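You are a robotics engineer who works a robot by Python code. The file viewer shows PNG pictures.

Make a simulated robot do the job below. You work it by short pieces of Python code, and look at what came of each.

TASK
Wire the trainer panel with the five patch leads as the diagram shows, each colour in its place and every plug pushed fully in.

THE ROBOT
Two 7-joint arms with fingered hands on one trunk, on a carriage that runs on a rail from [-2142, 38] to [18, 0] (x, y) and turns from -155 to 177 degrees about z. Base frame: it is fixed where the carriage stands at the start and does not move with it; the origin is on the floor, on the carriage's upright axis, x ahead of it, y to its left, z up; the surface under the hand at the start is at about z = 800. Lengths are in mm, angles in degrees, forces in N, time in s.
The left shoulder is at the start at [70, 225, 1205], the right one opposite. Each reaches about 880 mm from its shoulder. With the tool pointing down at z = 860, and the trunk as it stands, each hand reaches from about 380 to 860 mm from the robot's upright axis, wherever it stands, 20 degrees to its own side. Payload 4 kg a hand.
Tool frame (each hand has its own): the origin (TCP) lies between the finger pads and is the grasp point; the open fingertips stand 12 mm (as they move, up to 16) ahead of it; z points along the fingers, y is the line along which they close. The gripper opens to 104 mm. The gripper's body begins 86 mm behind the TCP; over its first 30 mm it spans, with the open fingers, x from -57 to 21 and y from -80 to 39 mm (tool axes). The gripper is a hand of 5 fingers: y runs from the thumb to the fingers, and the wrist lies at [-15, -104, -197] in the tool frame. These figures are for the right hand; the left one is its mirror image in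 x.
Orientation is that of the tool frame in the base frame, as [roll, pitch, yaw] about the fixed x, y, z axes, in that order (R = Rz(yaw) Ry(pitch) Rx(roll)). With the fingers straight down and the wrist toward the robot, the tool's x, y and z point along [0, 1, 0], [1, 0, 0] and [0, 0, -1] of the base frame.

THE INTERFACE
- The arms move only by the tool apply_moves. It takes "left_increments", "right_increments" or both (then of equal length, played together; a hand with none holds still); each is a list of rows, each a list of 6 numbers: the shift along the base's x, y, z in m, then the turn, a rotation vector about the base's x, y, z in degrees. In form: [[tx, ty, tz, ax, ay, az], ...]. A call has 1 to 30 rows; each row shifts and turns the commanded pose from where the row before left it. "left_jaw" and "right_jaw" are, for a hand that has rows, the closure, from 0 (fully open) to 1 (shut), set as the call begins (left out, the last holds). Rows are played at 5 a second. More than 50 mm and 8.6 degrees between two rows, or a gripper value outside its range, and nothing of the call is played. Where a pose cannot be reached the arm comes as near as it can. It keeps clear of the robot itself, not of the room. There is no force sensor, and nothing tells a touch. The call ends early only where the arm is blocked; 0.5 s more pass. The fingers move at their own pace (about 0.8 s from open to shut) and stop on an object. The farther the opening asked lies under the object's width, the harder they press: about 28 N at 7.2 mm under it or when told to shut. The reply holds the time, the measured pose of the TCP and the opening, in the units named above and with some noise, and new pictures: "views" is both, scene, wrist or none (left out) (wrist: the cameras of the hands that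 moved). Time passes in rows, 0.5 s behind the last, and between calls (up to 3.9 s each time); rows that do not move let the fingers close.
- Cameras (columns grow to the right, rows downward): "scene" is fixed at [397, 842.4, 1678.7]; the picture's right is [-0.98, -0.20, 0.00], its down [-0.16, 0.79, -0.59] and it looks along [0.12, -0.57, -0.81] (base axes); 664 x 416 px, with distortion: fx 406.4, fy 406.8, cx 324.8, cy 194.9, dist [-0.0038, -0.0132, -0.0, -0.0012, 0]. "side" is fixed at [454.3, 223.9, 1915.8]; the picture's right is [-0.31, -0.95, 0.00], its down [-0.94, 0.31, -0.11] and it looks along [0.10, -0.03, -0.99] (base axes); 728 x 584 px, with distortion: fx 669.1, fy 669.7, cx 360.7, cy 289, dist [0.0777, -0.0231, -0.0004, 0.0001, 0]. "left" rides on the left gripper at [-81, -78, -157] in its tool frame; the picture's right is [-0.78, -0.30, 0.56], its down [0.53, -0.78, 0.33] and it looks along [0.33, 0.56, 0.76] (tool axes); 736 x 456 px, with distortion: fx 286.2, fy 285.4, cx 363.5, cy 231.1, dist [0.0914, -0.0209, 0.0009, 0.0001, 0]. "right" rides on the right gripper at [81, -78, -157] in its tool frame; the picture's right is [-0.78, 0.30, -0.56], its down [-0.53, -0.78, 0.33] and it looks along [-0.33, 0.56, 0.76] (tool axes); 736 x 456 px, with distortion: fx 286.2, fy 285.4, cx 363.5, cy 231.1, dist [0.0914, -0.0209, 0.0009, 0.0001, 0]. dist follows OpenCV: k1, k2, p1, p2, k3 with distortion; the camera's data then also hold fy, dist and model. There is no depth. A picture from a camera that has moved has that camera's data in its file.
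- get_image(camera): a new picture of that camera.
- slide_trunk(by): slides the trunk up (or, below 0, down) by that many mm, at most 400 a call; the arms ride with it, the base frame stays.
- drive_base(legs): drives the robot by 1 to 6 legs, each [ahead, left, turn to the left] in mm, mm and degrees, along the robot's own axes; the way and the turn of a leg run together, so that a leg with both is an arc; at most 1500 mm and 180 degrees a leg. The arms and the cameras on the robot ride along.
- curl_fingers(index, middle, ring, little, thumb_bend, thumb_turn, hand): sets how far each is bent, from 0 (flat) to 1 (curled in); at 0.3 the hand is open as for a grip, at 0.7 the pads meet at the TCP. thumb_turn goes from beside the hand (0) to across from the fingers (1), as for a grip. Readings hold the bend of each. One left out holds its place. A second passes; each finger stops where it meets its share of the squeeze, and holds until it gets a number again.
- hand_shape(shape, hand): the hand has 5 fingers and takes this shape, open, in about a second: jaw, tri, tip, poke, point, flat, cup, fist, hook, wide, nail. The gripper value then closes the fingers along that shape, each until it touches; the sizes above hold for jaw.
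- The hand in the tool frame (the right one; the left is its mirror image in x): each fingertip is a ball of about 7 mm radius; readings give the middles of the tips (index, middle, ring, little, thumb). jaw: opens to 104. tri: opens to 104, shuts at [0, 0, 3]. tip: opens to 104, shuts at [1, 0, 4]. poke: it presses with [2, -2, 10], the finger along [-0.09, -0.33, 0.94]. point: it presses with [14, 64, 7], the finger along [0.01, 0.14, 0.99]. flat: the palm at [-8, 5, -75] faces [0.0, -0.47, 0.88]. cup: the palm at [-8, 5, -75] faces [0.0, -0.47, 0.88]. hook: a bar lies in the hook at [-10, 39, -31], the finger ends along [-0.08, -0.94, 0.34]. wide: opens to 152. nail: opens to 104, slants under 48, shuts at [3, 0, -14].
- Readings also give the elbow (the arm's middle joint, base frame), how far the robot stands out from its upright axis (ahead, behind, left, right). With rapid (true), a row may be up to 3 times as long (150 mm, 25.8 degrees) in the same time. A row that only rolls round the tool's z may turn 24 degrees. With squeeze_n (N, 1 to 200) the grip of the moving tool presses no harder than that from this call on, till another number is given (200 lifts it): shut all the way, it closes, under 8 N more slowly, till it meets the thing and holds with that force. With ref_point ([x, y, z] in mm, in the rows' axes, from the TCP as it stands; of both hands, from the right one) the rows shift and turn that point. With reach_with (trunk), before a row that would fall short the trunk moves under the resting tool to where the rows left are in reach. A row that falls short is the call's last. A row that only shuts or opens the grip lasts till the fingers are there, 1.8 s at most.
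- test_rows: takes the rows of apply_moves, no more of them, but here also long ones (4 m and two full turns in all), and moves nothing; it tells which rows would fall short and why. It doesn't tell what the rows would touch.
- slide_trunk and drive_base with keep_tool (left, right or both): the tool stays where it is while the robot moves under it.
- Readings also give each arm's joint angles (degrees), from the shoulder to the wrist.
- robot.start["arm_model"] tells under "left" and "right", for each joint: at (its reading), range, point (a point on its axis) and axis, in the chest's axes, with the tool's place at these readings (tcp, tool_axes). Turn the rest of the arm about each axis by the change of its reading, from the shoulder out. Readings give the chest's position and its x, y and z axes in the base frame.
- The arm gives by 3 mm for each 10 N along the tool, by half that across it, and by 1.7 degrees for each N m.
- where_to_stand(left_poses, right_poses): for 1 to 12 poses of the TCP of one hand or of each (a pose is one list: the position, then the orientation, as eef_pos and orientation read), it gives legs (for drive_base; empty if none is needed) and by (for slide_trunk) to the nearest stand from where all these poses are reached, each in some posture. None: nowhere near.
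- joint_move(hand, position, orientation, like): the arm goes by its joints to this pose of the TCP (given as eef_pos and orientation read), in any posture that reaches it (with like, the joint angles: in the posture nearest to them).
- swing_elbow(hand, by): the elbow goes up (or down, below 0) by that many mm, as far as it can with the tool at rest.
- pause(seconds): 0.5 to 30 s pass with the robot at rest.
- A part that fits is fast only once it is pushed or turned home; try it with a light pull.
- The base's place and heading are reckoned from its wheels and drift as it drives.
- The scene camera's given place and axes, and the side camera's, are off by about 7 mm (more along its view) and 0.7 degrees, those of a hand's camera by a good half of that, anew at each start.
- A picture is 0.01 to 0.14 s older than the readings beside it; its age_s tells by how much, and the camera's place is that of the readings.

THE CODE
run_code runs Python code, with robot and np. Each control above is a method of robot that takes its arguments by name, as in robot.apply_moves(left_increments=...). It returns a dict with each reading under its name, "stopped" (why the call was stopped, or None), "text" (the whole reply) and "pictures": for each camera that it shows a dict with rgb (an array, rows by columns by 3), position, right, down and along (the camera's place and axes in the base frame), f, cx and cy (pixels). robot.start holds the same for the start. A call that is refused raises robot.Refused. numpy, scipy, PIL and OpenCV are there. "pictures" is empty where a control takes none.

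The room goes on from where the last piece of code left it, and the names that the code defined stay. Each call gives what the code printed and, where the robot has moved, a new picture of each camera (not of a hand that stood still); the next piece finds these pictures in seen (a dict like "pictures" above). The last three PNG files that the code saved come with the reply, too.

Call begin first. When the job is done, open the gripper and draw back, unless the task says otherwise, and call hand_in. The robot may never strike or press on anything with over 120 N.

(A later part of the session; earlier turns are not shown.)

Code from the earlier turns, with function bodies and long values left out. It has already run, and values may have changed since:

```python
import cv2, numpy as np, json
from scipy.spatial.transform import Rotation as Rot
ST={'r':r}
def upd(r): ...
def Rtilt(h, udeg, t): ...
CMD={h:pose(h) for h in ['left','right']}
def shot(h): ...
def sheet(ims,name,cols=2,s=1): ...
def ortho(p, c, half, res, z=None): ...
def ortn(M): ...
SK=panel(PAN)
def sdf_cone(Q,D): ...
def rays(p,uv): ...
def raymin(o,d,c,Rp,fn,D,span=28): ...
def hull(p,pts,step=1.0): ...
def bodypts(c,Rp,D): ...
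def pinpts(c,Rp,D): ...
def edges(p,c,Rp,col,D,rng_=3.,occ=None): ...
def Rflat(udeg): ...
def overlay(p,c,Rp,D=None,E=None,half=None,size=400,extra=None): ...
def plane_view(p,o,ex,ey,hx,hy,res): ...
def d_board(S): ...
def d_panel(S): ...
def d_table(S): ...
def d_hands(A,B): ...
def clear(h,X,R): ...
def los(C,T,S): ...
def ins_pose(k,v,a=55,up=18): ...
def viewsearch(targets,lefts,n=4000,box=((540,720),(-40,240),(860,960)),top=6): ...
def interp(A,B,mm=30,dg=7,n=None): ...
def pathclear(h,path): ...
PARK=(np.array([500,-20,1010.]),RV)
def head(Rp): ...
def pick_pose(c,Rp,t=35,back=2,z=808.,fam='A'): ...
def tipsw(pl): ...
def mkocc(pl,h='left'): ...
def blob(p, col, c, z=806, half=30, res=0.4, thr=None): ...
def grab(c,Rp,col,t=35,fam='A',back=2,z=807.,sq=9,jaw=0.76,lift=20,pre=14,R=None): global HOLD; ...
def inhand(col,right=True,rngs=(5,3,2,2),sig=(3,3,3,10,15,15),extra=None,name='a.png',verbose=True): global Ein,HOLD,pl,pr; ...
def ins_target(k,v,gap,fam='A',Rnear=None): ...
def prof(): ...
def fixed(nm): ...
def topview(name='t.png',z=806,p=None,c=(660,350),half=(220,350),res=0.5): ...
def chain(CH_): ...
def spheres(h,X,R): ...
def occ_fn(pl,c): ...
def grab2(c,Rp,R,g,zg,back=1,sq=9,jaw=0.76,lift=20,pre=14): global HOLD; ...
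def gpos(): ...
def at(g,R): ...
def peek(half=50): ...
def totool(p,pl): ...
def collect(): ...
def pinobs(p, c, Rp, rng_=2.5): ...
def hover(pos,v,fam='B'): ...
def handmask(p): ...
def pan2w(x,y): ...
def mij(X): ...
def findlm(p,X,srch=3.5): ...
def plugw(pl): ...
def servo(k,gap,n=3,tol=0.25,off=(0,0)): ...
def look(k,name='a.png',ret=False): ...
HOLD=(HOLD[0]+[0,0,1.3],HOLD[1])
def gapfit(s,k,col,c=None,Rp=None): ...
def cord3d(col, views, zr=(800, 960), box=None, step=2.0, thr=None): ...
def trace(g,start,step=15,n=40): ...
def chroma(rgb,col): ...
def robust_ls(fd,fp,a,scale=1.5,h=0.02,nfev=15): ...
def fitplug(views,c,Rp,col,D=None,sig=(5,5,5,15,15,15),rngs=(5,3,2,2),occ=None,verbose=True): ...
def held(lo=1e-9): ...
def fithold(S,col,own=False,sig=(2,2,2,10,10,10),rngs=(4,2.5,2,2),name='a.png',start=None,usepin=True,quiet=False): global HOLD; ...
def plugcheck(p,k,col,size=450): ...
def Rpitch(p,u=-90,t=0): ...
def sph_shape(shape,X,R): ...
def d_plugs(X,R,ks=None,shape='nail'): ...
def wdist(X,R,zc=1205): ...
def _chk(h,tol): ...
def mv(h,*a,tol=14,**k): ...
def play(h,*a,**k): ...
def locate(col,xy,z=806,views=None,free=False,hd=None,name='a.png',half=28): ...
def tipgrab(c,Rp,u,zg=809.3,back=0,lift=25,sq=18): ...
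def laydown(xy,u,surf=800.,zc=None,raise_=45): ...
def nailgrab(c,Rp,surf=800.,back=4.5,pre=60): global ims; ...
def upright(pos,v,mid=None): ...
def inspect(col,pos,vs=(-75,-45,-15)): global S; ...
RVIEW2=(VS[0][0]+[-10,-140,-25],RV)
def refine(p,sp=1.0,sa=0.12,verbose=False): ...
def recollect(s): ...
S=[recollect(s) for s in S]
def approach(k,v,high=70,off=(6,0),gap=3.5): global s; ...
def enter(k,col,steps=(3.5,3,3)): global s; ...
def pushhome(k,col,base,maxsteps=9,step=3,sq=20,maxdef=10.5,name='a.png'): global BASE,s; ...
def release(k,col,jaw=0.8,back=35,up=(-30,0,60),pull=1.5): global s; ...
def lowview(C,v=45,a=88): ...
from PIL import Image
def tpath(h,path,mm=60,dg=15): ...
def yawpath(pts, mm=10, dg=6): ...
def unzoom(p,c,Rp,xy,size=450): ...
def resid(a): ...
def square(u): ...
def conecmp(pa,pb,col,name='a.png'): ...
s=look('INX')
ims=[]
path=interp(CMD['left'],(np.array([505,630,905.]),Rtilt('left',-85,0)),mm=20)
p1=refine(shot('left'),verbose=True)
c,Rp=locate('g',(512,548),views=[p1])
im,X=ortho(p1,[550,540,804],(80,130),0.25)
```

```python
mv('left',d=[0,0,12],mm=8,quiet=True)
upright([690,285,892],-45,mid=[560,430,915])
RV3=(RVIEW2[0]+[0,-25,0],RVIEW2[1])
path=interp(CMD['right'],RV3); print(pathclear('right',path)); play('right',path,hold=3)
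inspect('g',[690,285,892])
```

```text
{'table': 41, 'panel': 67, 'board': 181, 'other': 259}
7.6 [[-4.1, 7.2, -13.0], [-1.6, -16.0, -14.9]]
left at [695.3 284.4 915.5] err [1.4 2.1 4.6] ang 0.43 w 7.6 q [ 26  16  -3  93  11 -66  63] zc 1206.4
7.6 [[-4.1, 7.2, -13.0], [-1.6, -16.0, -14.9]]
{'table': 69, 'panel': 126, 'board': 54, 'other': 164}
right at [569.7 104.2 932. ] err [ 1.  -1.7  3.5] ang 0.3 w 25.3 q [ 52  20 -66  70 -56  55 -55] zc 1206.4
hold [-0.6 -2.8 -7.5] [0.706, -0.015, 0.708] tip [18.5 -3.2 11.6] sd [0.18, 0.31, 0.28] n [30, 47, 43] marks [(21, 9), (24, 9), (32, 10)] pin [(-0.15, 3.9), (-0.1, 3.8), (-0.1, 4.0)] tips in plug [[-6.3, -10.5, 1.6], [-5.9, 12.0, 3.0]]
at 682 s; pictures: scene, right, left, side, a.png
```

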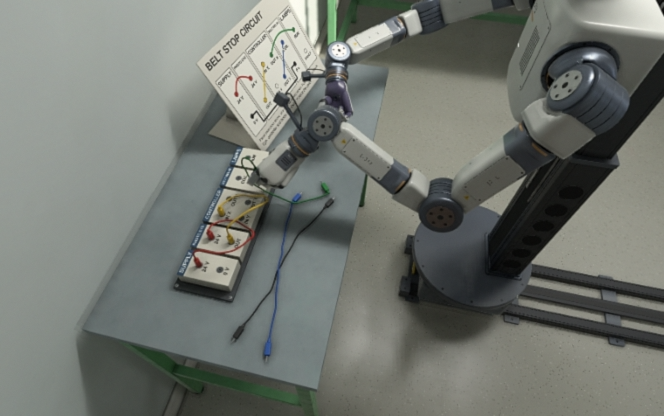

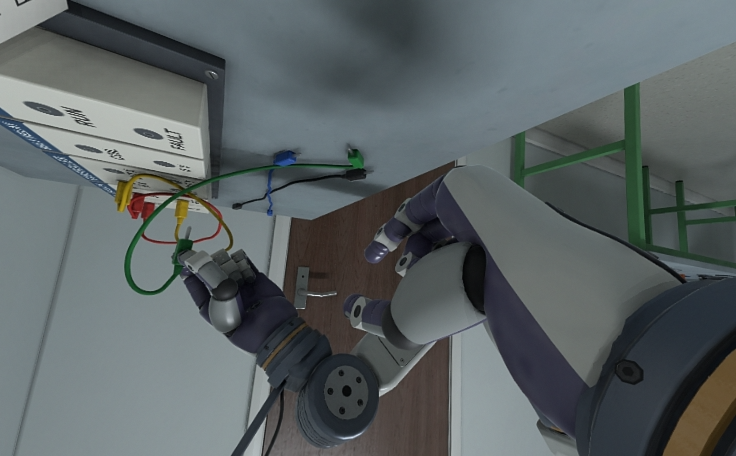

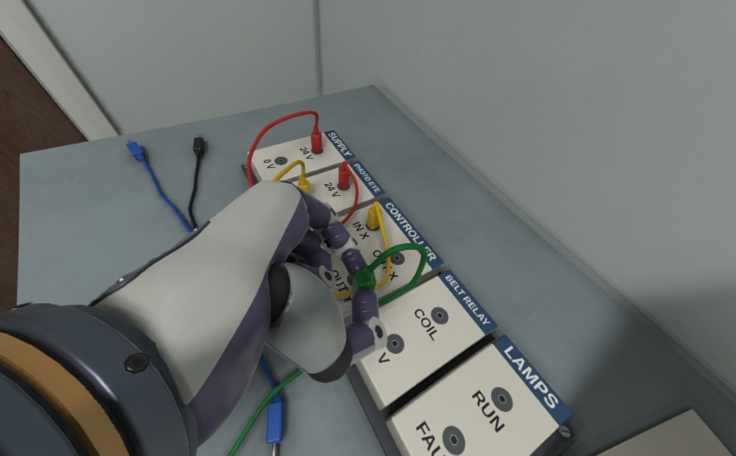

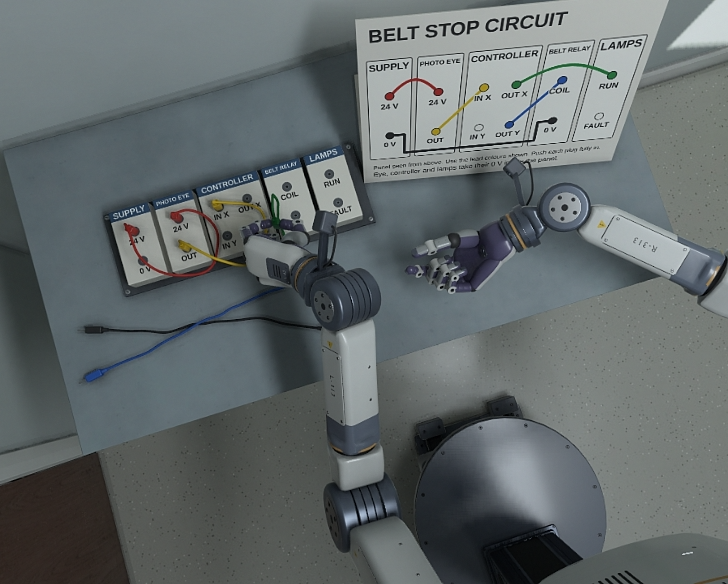

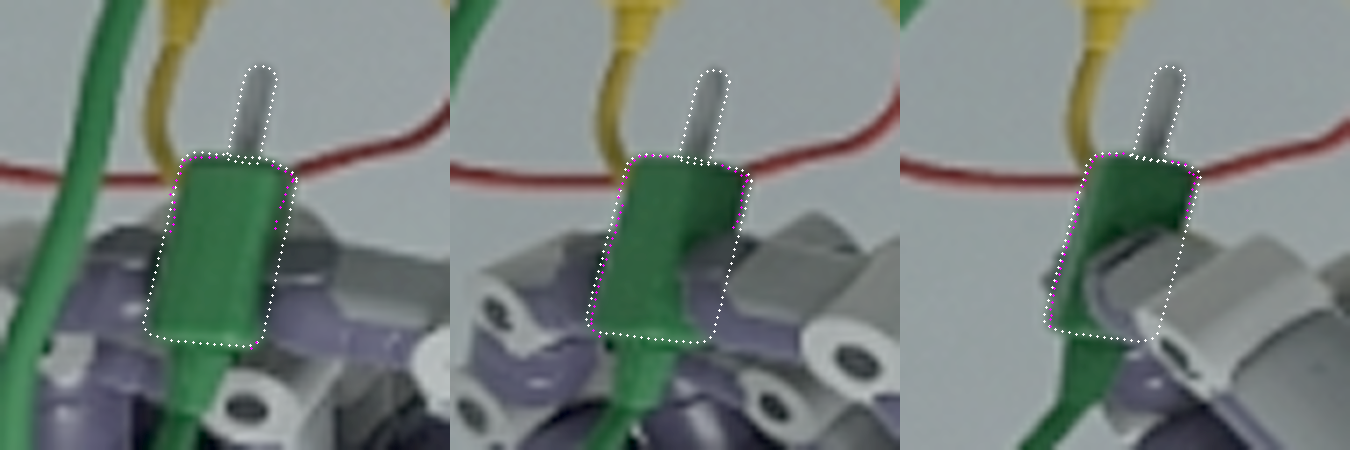

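```python
def cordnow(col,start,box,thr=None,step=15,views=None,zr=(798,990)):
    s_=collect(); V=views or [s_['pl'],s_['pr']]
    g=cord3d(col,V,box=box,zr=zr,step=1.5,thr=thr)
    return s_,g
s_,g=cordnow('g',None,((500,830),(150,360)),thr=8)
c_,R_=plugw(s_['pl']); print(c_,len(g))
tr=trace(g[np.linalg.norm(g-c_,axis=1)>20],c_-R_[:,0]*24,step=14,n=28); print(tr.round().astype(int).tolist())
```

```text
[691.8 284.9 921.2] 4515
[[694, 285, 945], [701, 282, 957], [713, 279, 962], [721, 273, 955], [728, 278, 945], [732, 281, 934], [734, 293, 928], [734, 300, 916], [732, 306, 904], [727, 309, 891], [721, 310, 879], [714, 307, 869], [710, 314, 860], [720, 318, 868]]
at 682 s; pictures: none, as the robot has not moved
```

```python
A=CMD['left']; B=hover([700,250,960],-45); C=hover([765,255,935],-45); D=hover([770,345,915],-30)
path=interp(A,B,mm=12,dg=5)+interp(B,C,mm=12,dg=5); print(pathclear('left',path+interp(C,D)))
play('left',path,hold=2); s1=collect()
play('left',interp(C,D,mm=10,dg=5),hold=3); s2=collect()
sheet([s1['pl']['rgb'],s1['pr']['rgb'],s2['pl']['rgb'],s2['pr']['rgb']],'a.png',2); print(held())
```

```text
{'table': 119, 'panel': 78, 'board': 139, 'other': 111}
left at [770.6 256.3 961.7] err [0.1 2.7 5.4] ang 0.46 w 6.9 q [ 40  18 -13  79  13 -60  71] zc 1206.0
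left at [776.  347.6 939.8] err [0.3 2.5 3.5] ang 0.34 w 6.9 q [ 39  20  -9  74   3 -58  81] zc 1206.1
22.6
at 688 s; pictures: scene, left, side, a.png
```

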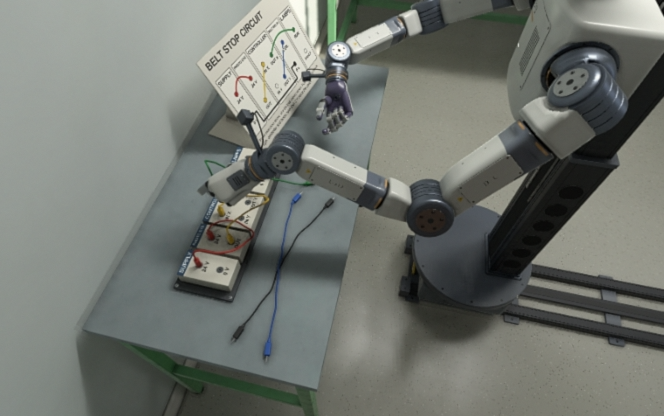

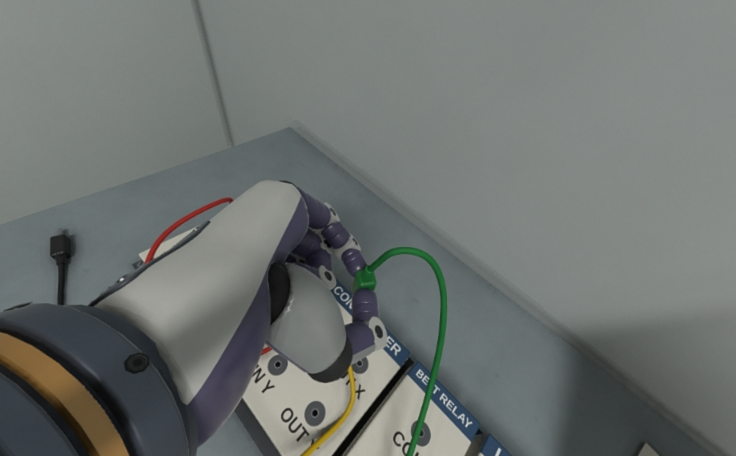

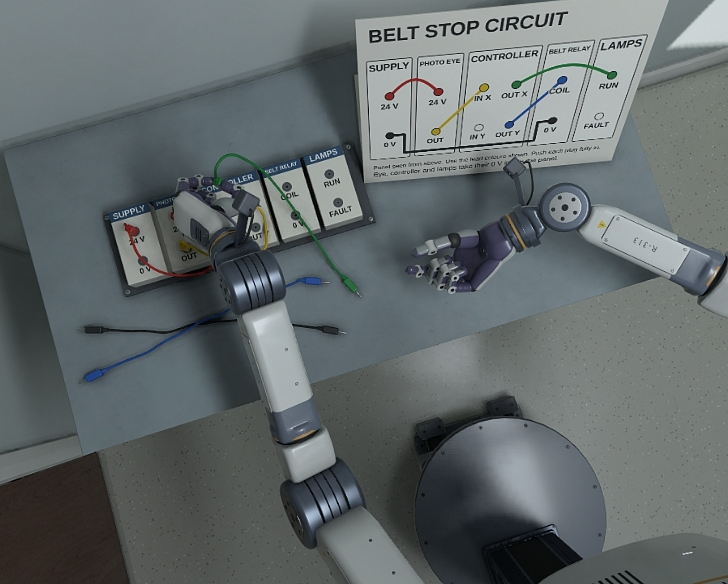

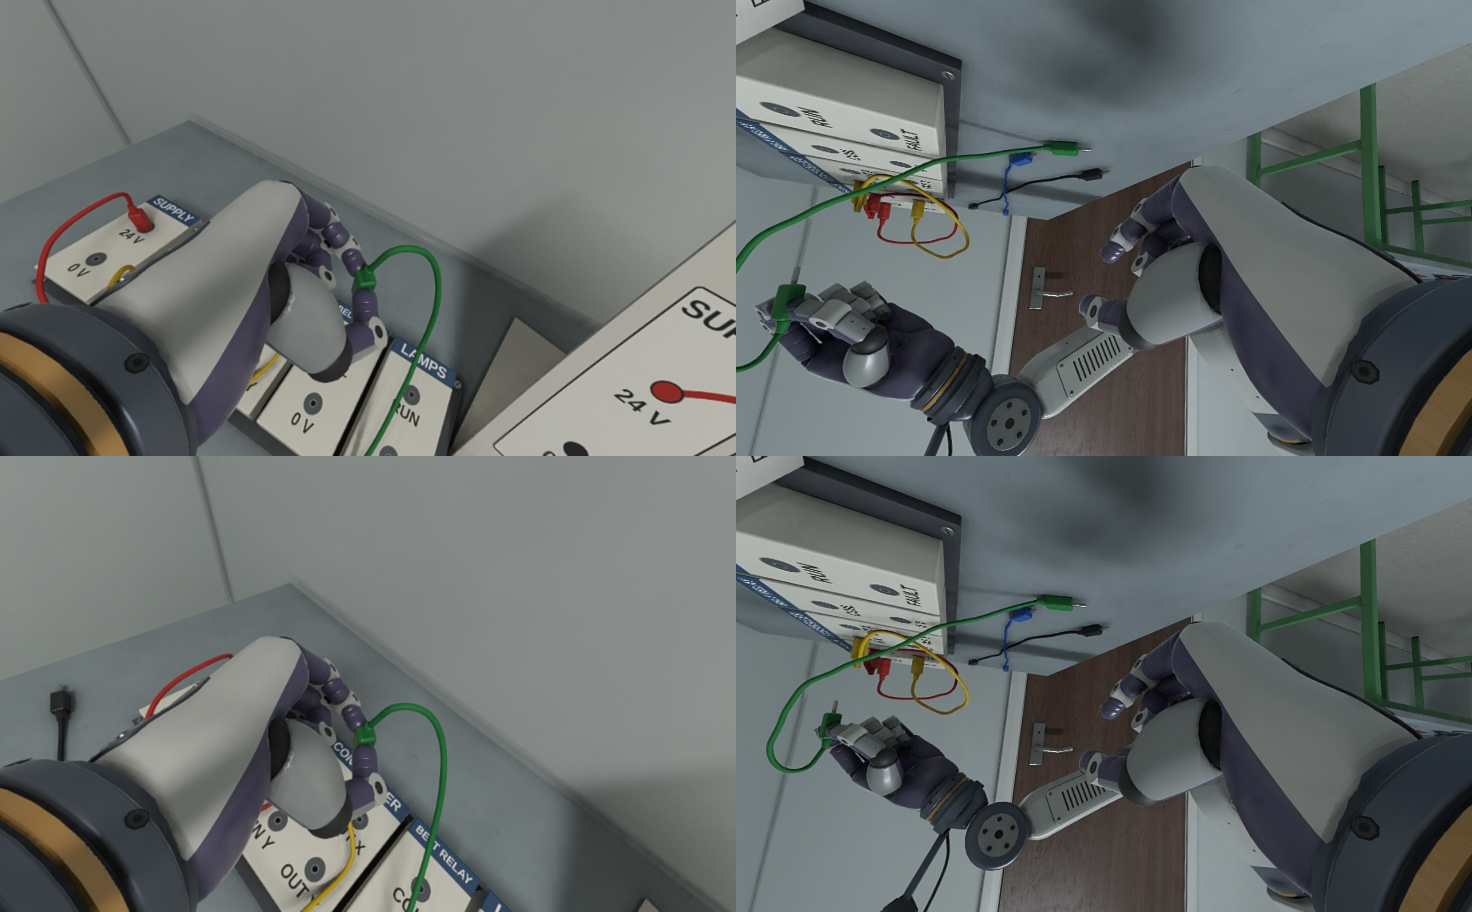

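```python
for v in (12,15,18,20):
    T_=hover(SK['OUTX']+[0,0,-14],v); print(v,d_plugs(*T_),clear('left',*T_),wdist(*T_))
```

```text
12 {'S24': 132, 'INX': 3, 'POUT': 60, 'P24': 62} {'table': 43, 'panel': 1, 'board': 122, 'other': 51} 619
15 {'S24': 134, 'INX': 5, 'POUT': 61, 'P24': 64} {'table': 43, 'panel': 1, 'board': 115, 'other': 51} 626
18 {'S24': 136, 'INX': 7, 'POUT': 62, 'P24': 66} {'table': 43, 'panel': 1, 'board': 107, 'other': 52} 633
20 {'S24': 137, 'INX': 8, 'POUT': 62, 'P24': 68} {'table': 43, 'panel': 1, 'board': 102, 'other': 54} 638
at 688 s; pictures: none, as the robot has not moved
```

```python
approach('OUTX',18,high=65,off=(6,-4)); conecmp(S[-1]['pl'],s['pl'],'g',name='b.png')
```

```text
{'table': 129, 'panel': 87, 'board': 144, 'other': 101} {'table': 64, 'panel': 22, 'board': 117, 'other': 60} {'S24': 136, 'INX': 7, 'POUT': 62, 'P24': 66}
left at [769.  328.4 873.2] err [0.6 1.4 3.1] ang 0.56 w 8.6 q [ 50   3 -18  45 -39 -80 138] el [ 343  235 1004] zc 1206.2
  tip-socket [1.5, 0.3, 10.91] axis [0.008, -0.004] marks 17
  tip-socket [0.19, 0.1, 3.54] axis [0.008, -0.004] marks 18
  model tip [0.19, 0.1, 3.54] right pin off None w 8.6 [[-3.2, 7.1, -14.2], [-2.8, -16.2, -15.9]] (18, 7)
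mm per px 0.6678789826521674
at 694 s; pictures: scene, left, side, a.png, b.png
```

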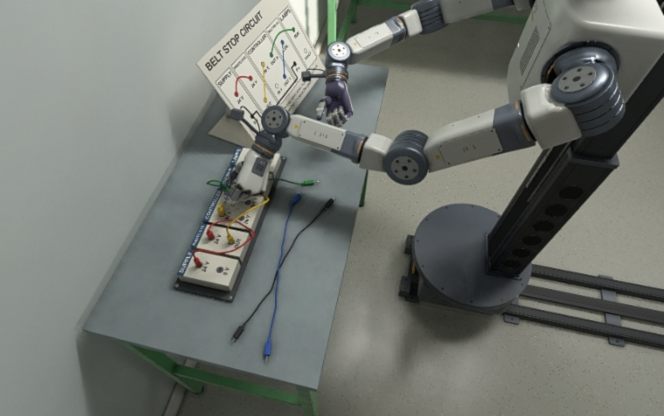

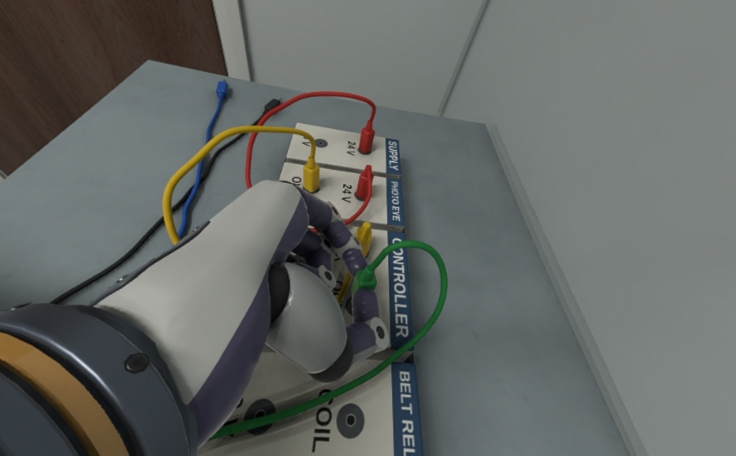

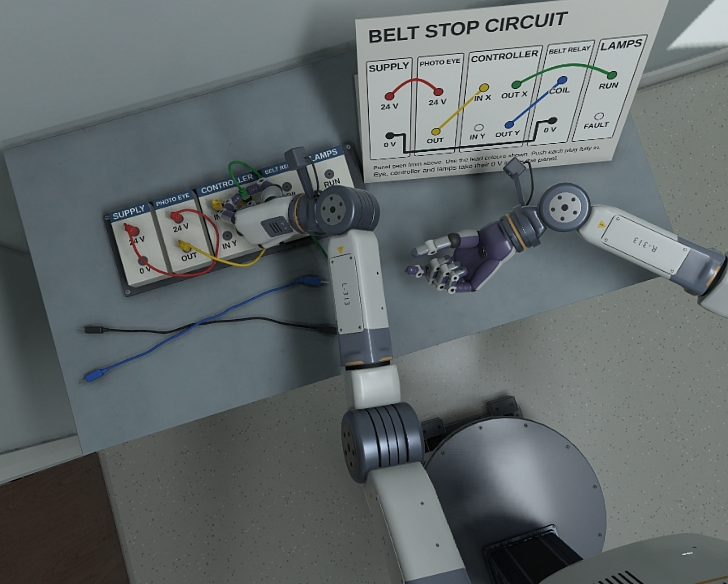

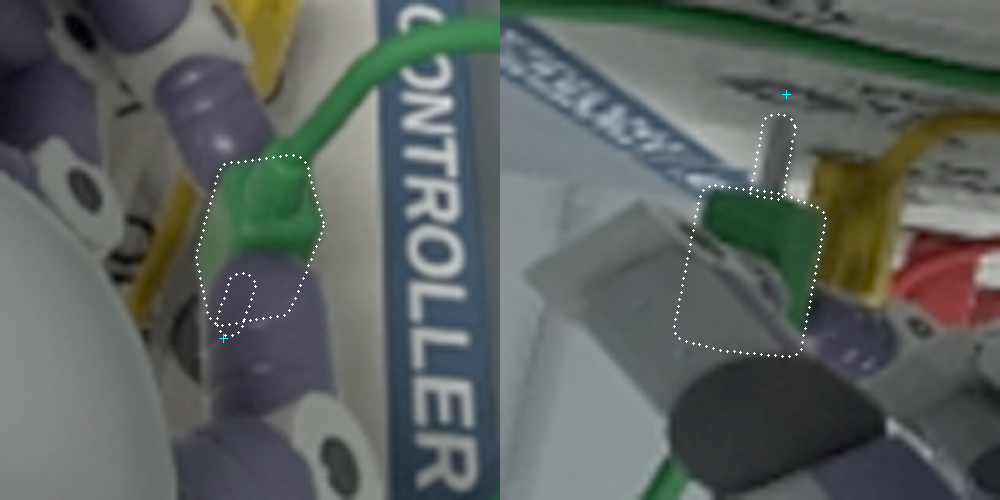

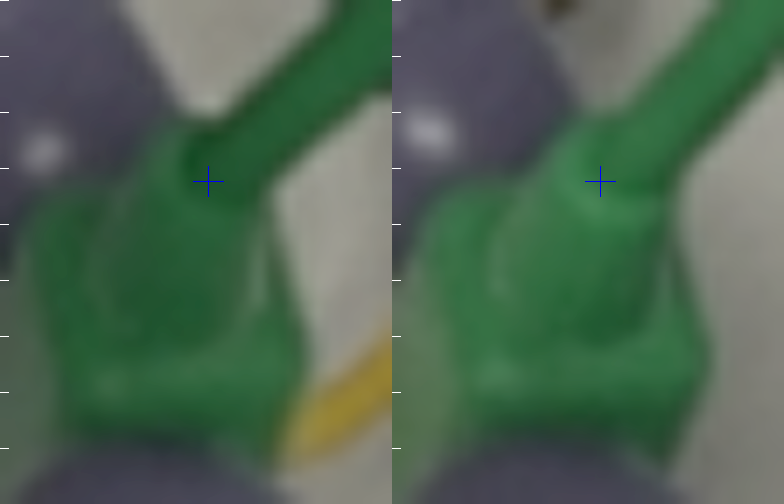

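```python
base=s['pl']['X'][2]-CMD['left'][0][2]; print('base',base)
g=enter('OUTX','g')
```

```text
base 3.9573025198066034
  model tip [0.15, 0.45, -0.21] right pin off None w 8.6 [[-3.2, 7.1, -14.2], [-2.8, -16.2, -15.9]] (17, 8)
    gap 14.2 foot xy [-0.4  0.7] axis [0.01, 0.01] slip [-0.4  0.   0.4] X-cmd [1.6 0.9 3.7] n 29
  model tip [-0.74, 0.25, -2.68] right pin off (np.float64(-0.65), [0.97, -0.26, 0.01]) w 8.7 [[-3.2, 7.1, -14.2], [-2.8, -16.2, -15.9]] (18, 7)
    gap 12.3 foot xy [-0.6  0.4] axis [0.03, 0.0] slip [-0.   0.   0.9] X-cmd [0.8 1.  4.2] n 27
  model tip [-0.19, 0.67, -3.7] right pin off (np.float64(-1.05), [0.97, -0.26, 0.01]) w 3.2 [[-2.4, 8.7, -11.9], [-2.8, -13.9, -13.9]] (19, 7)
    gap 10.0 foot xy [-0.1  0.8] axis [0.02, -0.0] slip [ 0.   0.  -0.3] X-cmd [1.  1.6 6.2] n 38
at 699 s; pictures: scene, left, side, a.png
```

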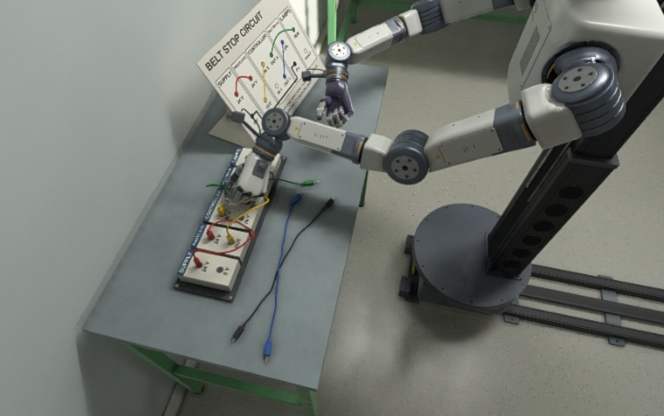

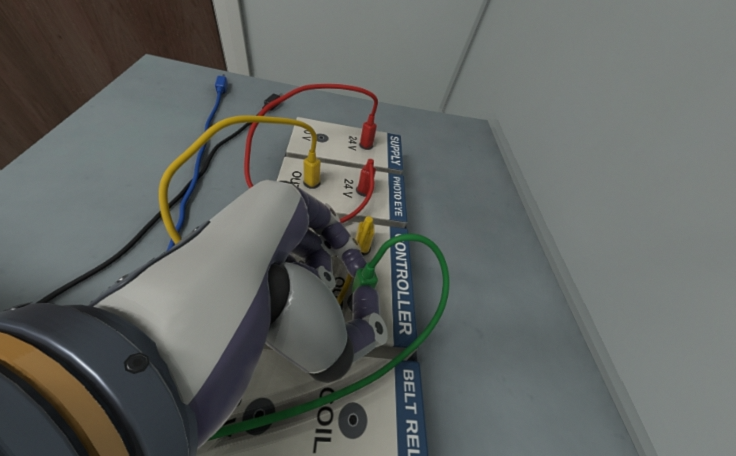

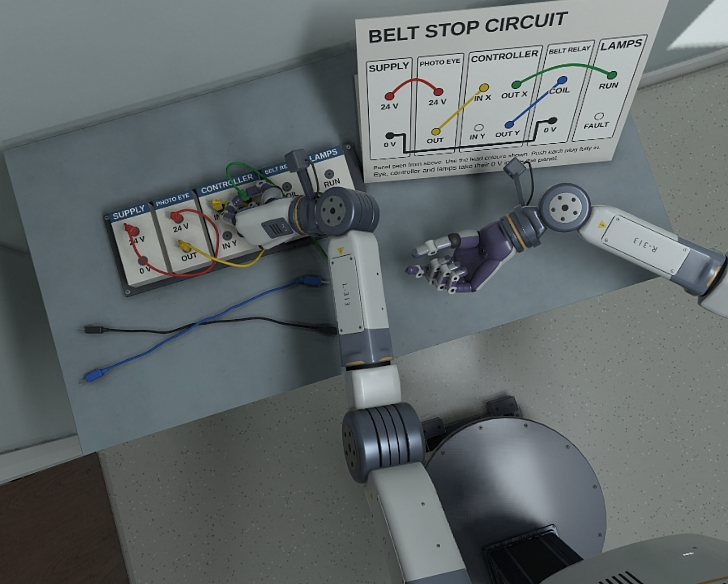

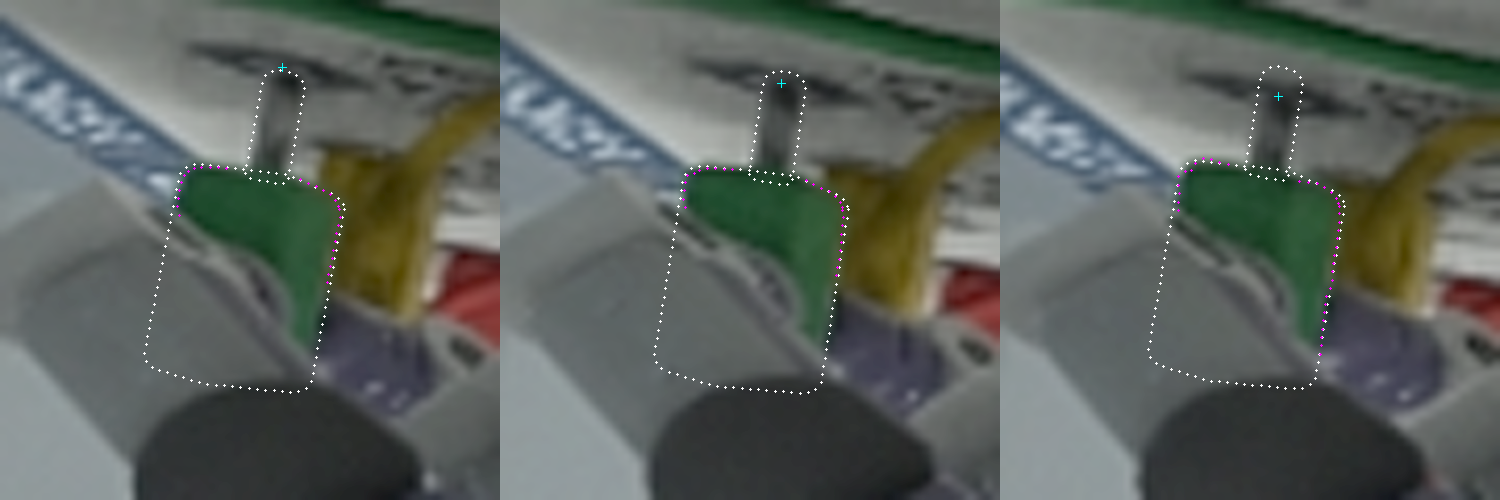

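```python
g=pushhome('OUTX','g',base=3.7)
```

```text
gap 7.6 foot xy [-0.1  0.4] axis [0.02, 0.0] slip [ 0.1  0.  -0.1] X-cmd [1.  1.1 6.6] n 36
    gap 6.2 foot xy [-0.3  0.1] axis [0.03, -0.0] slip [ 0.1  0.  -0.2] X-cmd [0.6 0.9 8.3] n 35
    gap 5.1 foot xy [0.1 0.1] axis [0.03, 0.0] slip [ 0.3 -0.  -0.2] X-cmd [ 0.9  0.9 10.3] n 36
    gap 2.7 foot xy [0.1 0.2] axis [0.04, 0.0] slip [ 0.6 -0.   1. ] X-cmd [0.4 1.  9.7] n 32
    gap 1.4 foot xy [0.4 0. ] axis [0.04, -0.0] slip [ 0.6 -0.   1.1] X-cmd [ 0.7  0.9 11.3] n 28
    gap 1.0 foot xy [ 0.2 -0.1] axis [0.05, -0.01] slip [ 0.4 -0.   1.1] X-cmd [ 0.6  0.9 12.8] n 28
tips [[-3.7, 7.7, -12.1], [9.0, -2.0, -58.7], [24.8, -4.5, -64.9], [37.6, -5.7, -70.6], [-3.2, -13.5, -15.1]] 21.4
at 706 s; pictures: scene, left, side, a.png
```

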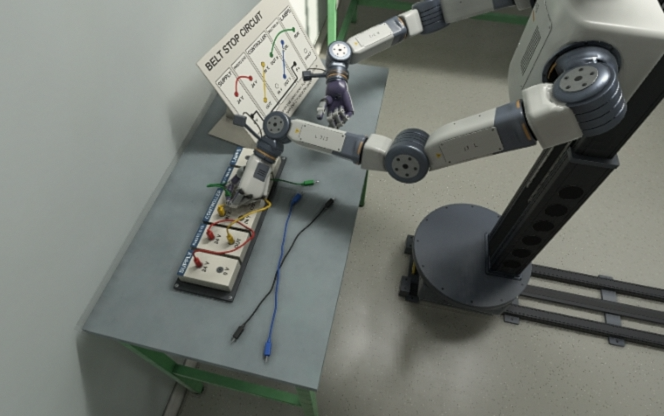

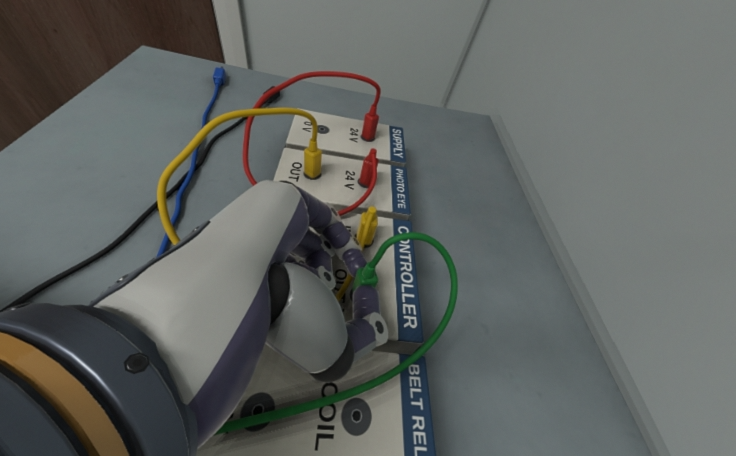

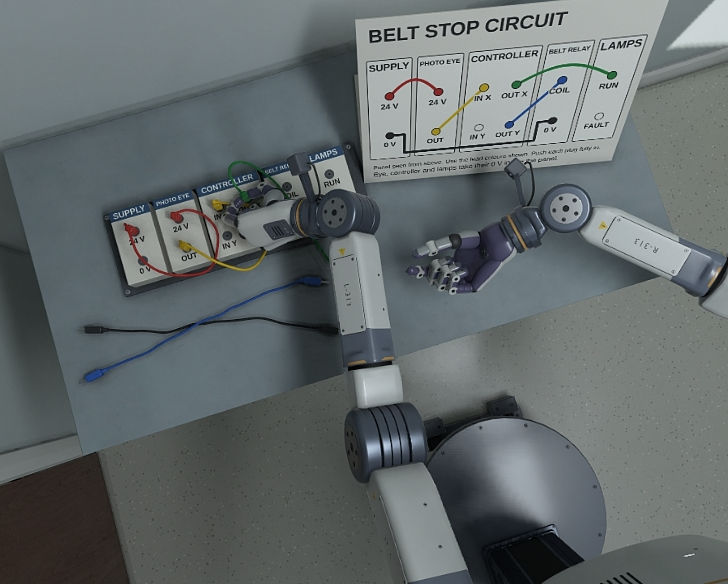

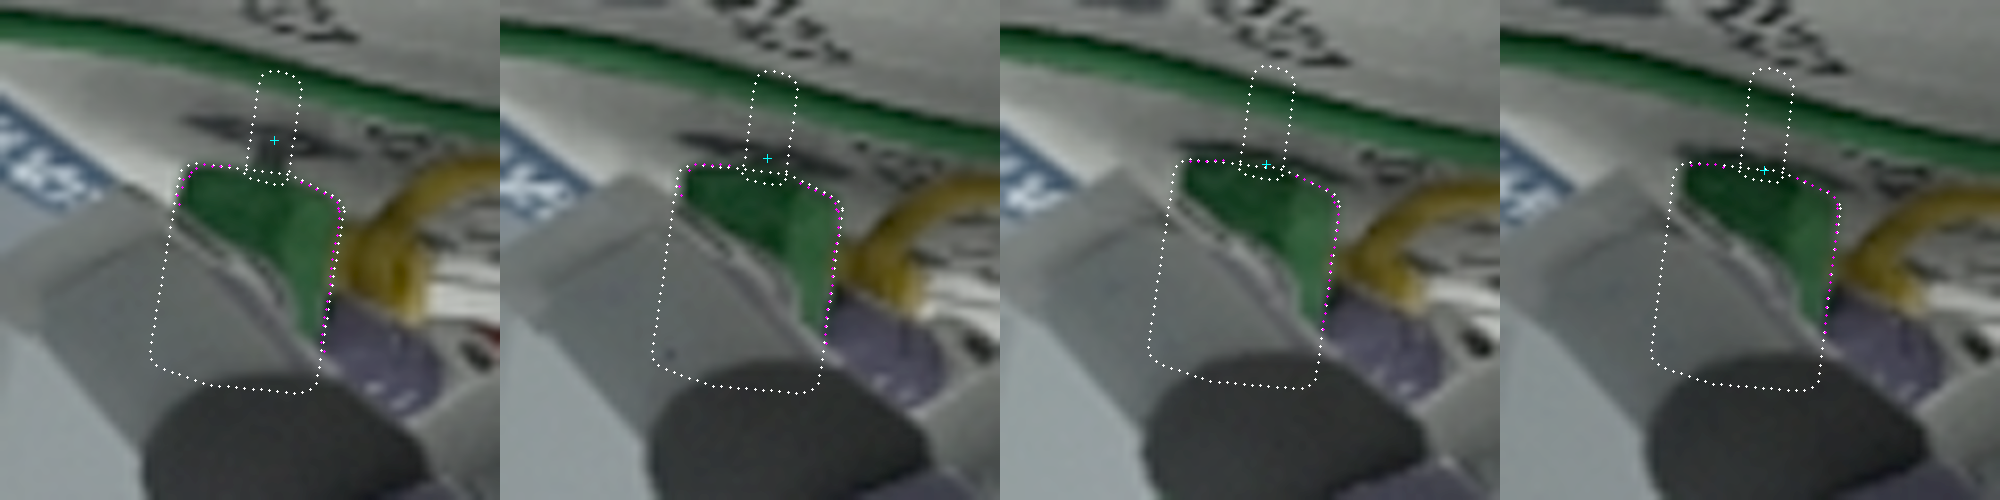

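```python
def retilt(deg,relieve=6):
    mv('left',d=[0,0,relieve],mm=2,hold=2,quiet=True)
    X,R=CMD['left']; piv=X+R@(HOLD[0]+HOLD[1][:,0]*5)
    for sgn in (1,-1):
        Q=Rot.from_rotvec(R[:,1]*sgn*deg,degrees=True).as_matrix()
        if (Q@R)[2,2]<R[2,2]: break
    mv('left',piv+Q@(X-piv),Q@R,dg=1,hold=2,quiet=True)
retilt(3); s=collect(); g,im0=gapfit(s,'OUTX','g'); IM=[im0]
for i in range(3):
    mv('left',d=[0,0,-2.2],mm=1.5,hold=3,quiet=True,tol=18); s=collect(); g,im=gapfit(s,'OUTX','g'); IM.append(im)
print(ST['r']['left_fingertips']); sheet(IM,'a.png',4)
```

```text
gap 1.2 foot xy [-0.  -0.1] axis [0.01, -0.02] slip [ 0.4 -0.   1.1] X-cmd [0.6 0.9 7. ] n 28
    gap 1.0 foot xy [ 0.4 -0.1] axis [0.03, -0.02] slip [ 0.5 -0.   1. ] X-cmd [0.7 0.9 9.1] n 30
    gap 0.9 foot xy [ 0.2 -0. ] axis [0.02, -0.01] slip [ 0.4 -0.   1.1] X-cmd [ 0.8  0.9 11.1] n 34
    gap 0.8 foot xy [ 0.4 -0.1] axis [0.02, -0.01] slip [ 0.6 -0.   1.2] X-cmd [ 0.8  0.9 13.3] n 26
[[-3.7, 7.7, -12.1], [9.0, -2.0, -58.7], [24.8, -4.5, -64.9], [37.6, -5.7, -70.6], [-3.2, -13.5, -15.1]]
at 712 s; pictures: scene, left, side, a.png
```

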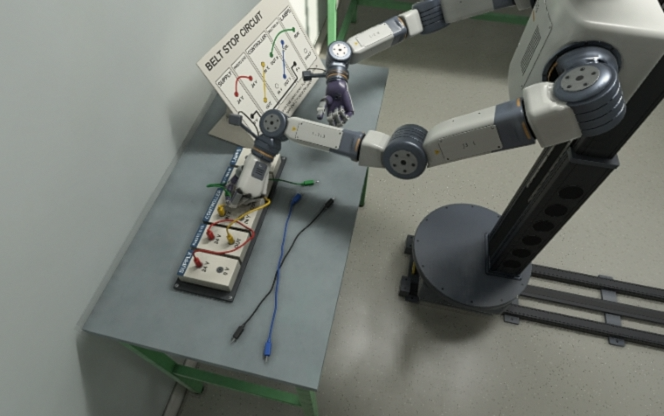

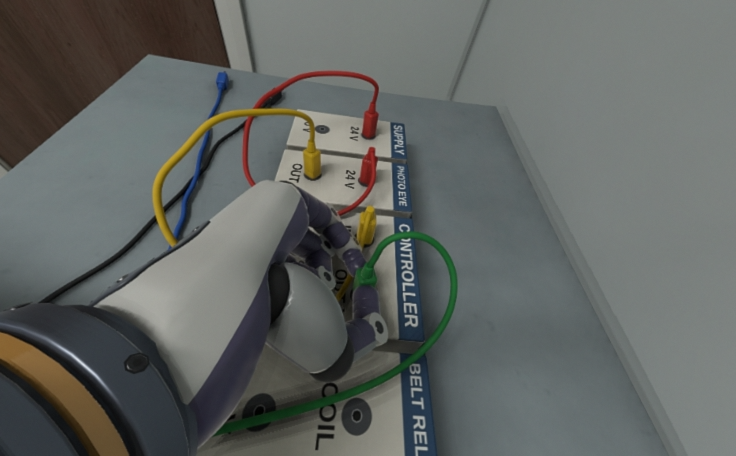

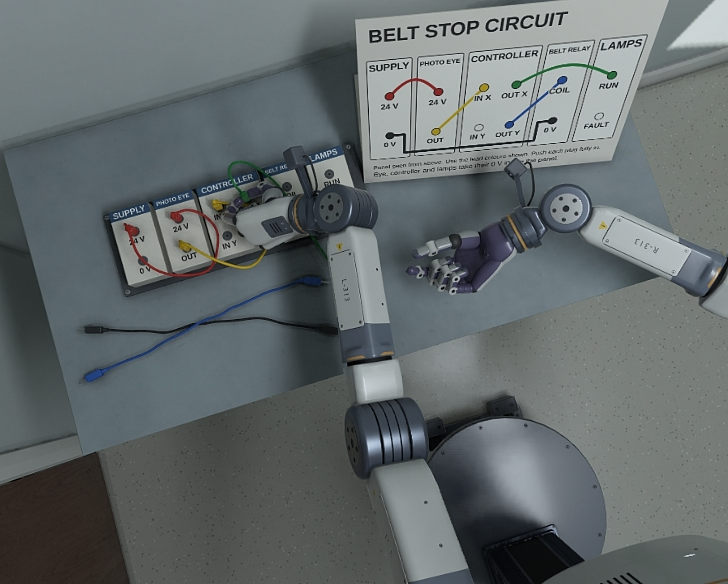

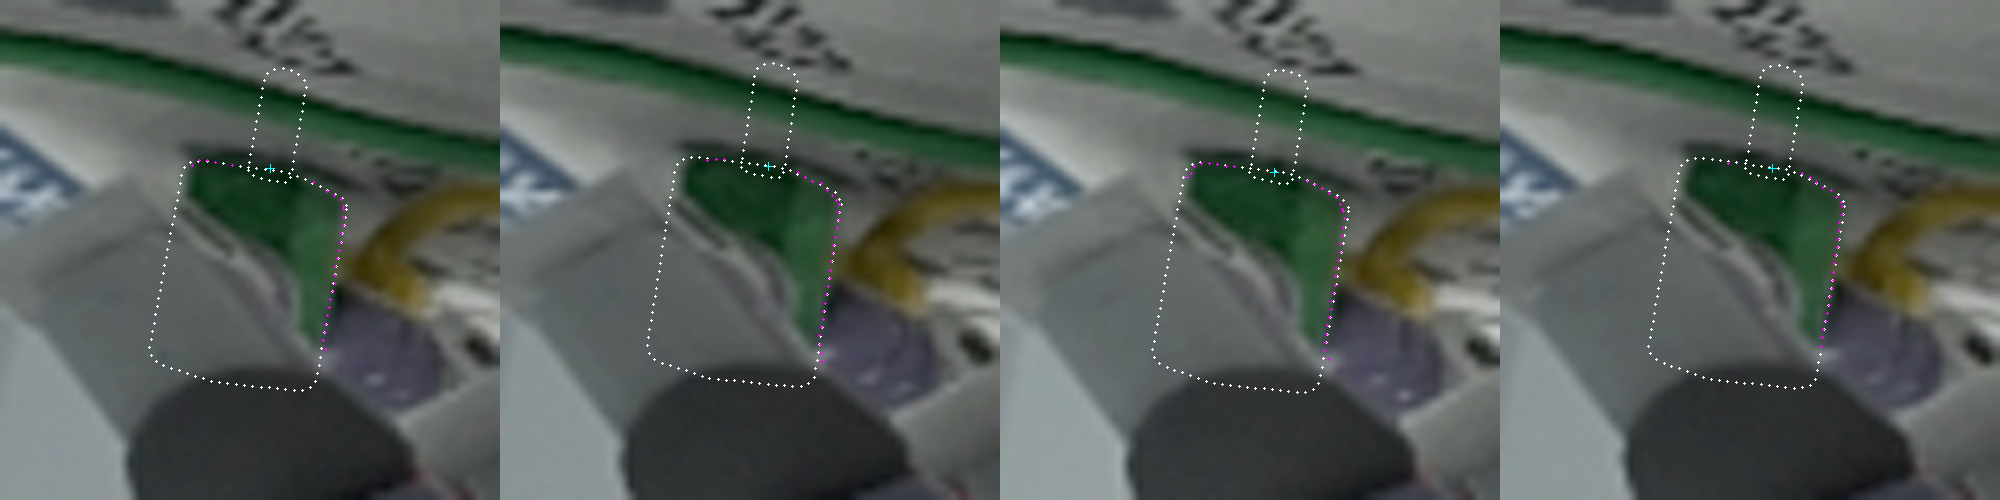

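```python
im=release('OUTX','g',jaw=0.83,up=(-30,0,70))
path=interp(CMD['right'],PARK); play('right',path,hold=0,quiet=True)
path=interp(CMD['left'],(np.array([560,310,950.]),Rtilt('left',-90,0)),mm=20); print(pathclear('left',path)); play('left',path,hold=2)
upd(robot.hand_shape(shape='tip',hand='left')); mv('left',jaw=0.8,hold=3,quiet=True)
p1=refine(shot('left'),verbose=True)
im,X=ortho(p1,[600,240,804],(110,130),0.3); Image.fromarray(np.clip(255*(im/255.)**0.7,0,255).astype(np.uint8)).save('b.png')
c,Rp=locate('g',(580,210),views=[p1],half=45)
```

```text
gap 1.2 foot xy [ 0.1 -0.4] axis [0.0, -0.02] slip [ 0.3 -0.   0.7] X-cmd [0.9 0.6 3. ] n 29
{'table': 141, 'panel': 101, 'board': 185, 'other': 160}
left at [559.9 309.9 952.6] err [-0.1 -0.1  2.6] ang 0.42 w 18.2 q [ 30  46 -18 112  40 -86  29] zc 1204.7
refine left 4 socks 18 all; X [560.5 311.  952.9] X-cmd [0.5 1.  2.9] d [-0.18, 1.06, -0.95, -0.01, 0.03, 0.09] rms px 0.06
g c [587. 206. 806.] head -158.4 pitch -0.0 roll 9.8 n [69] bias -0.27
at 729 s; pictures: scene, right, left, side, b.png, a.png
```

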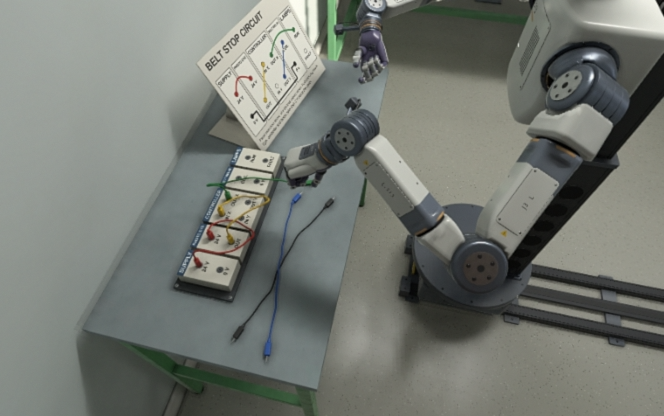

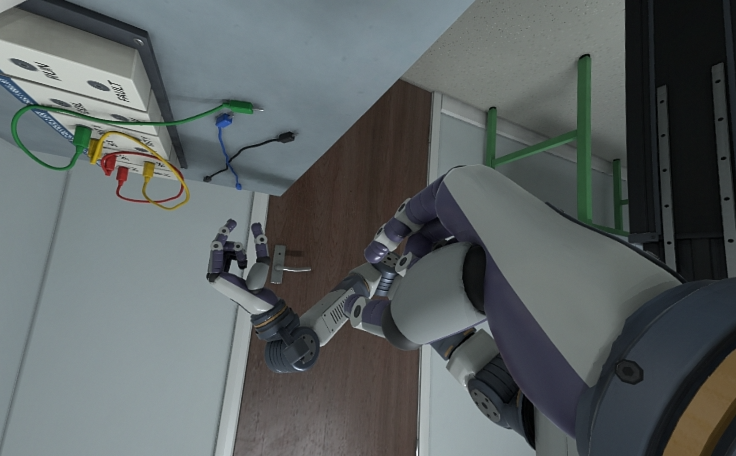

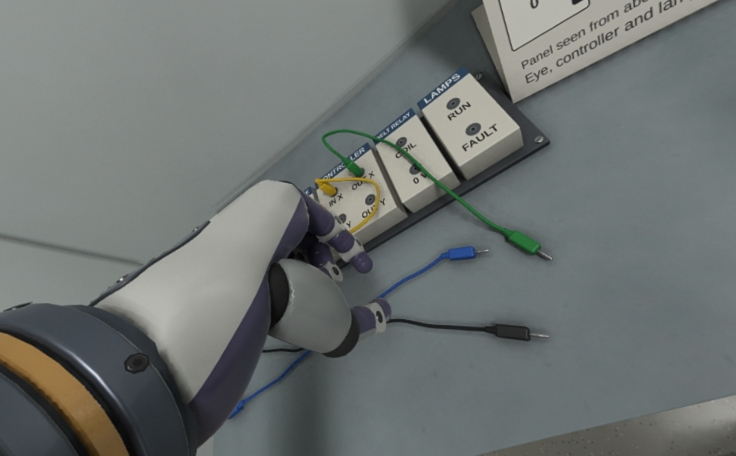

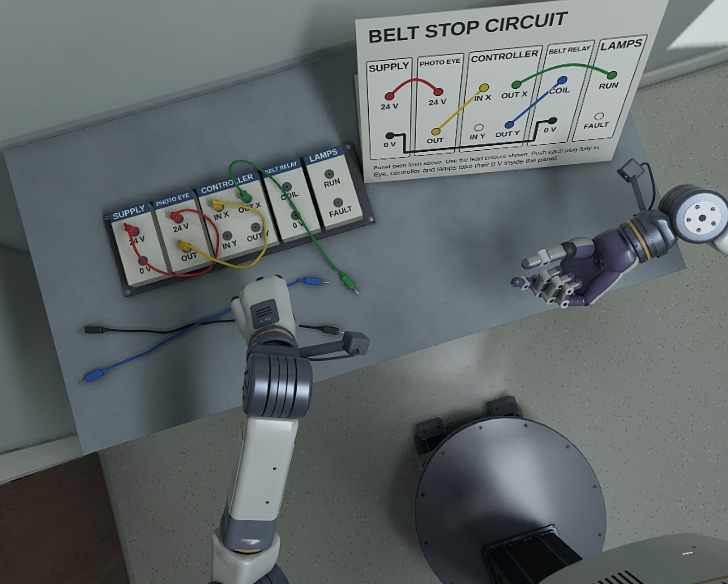

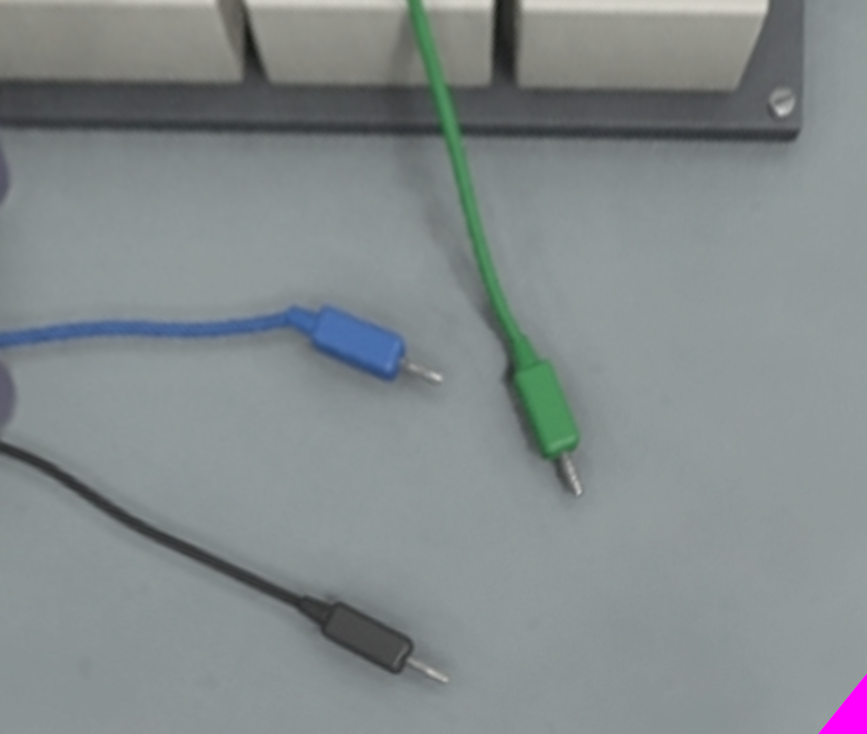

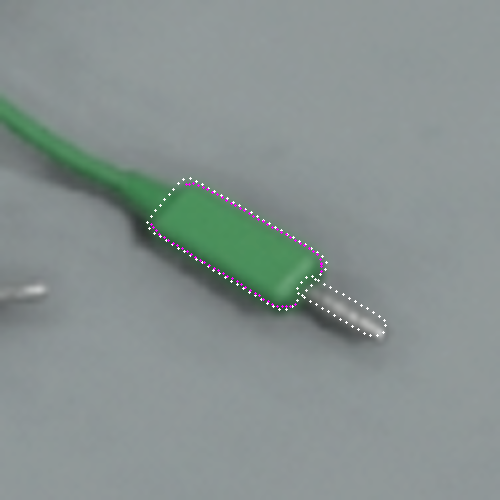

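```python
PARK2=(np.array([470,-170,1040.]),PARK[1])
path=interp(CMD['right'],PARK2); print(pathclear('right',path)); play('right',path,hold=0)
print(tpath('left',yawpath([(CMD['left'][0],-90,0),([587,206,876],-158,0),([587,206,813],-158,0),([555,205,825],-237,0),([555,205,813],-237,0)],mm=60,dg=12))[1][:200])
tipgrab(c,Rp,head(Rp),zg=809.3,back=0,lift=12)
ims=[]; peek(80); sheet(ims,'a.png',1,4)
```

```text
{'table': 156, 'panel': 298, 'board': 122, 'other': 258}
right at [ 468.2 -172.9 1041.1] err [-1.8 -2.9  1.1] ang 0.21 w 25.3 q [ 44  66 -53 101 -36  70 -59] zc 1205.5
every row is in reach
left fingertips at the last pose, as now bent (base frame): [[541.0, 198.0, 811.0], [563.0, 202.0, 862.0], [575.0, 190.0, 870.0], [582.0, 181.0, 877.0], [570.0, 217.0, 812.0]]
{'table': 65, 'panel': 73, 'board': 152, 'other': 351} {'table': 2, 'panel': 30, 'board': 124, 'other': 369}
pose error [ 1.8 -0.1  3.3] socks 0
down   21.1 [0.6, 17.4, 4.3] [0.4, -18.3, 3.1]
  z short by 0.5
closed 8.3 [-1.7, 9.9, 4.5] [-0.6, -11.3, 2.6]
lifted 8.3 [-1.7, 9.9, 4.5] [-0.1, -10.9, 2.1]
held 21.0
8.3 [[-1.7, 9.9, 4.5], [-0.1, -10.9, 2.1]]
at 740 s; pictures: scene, right, left, side, a.png
```

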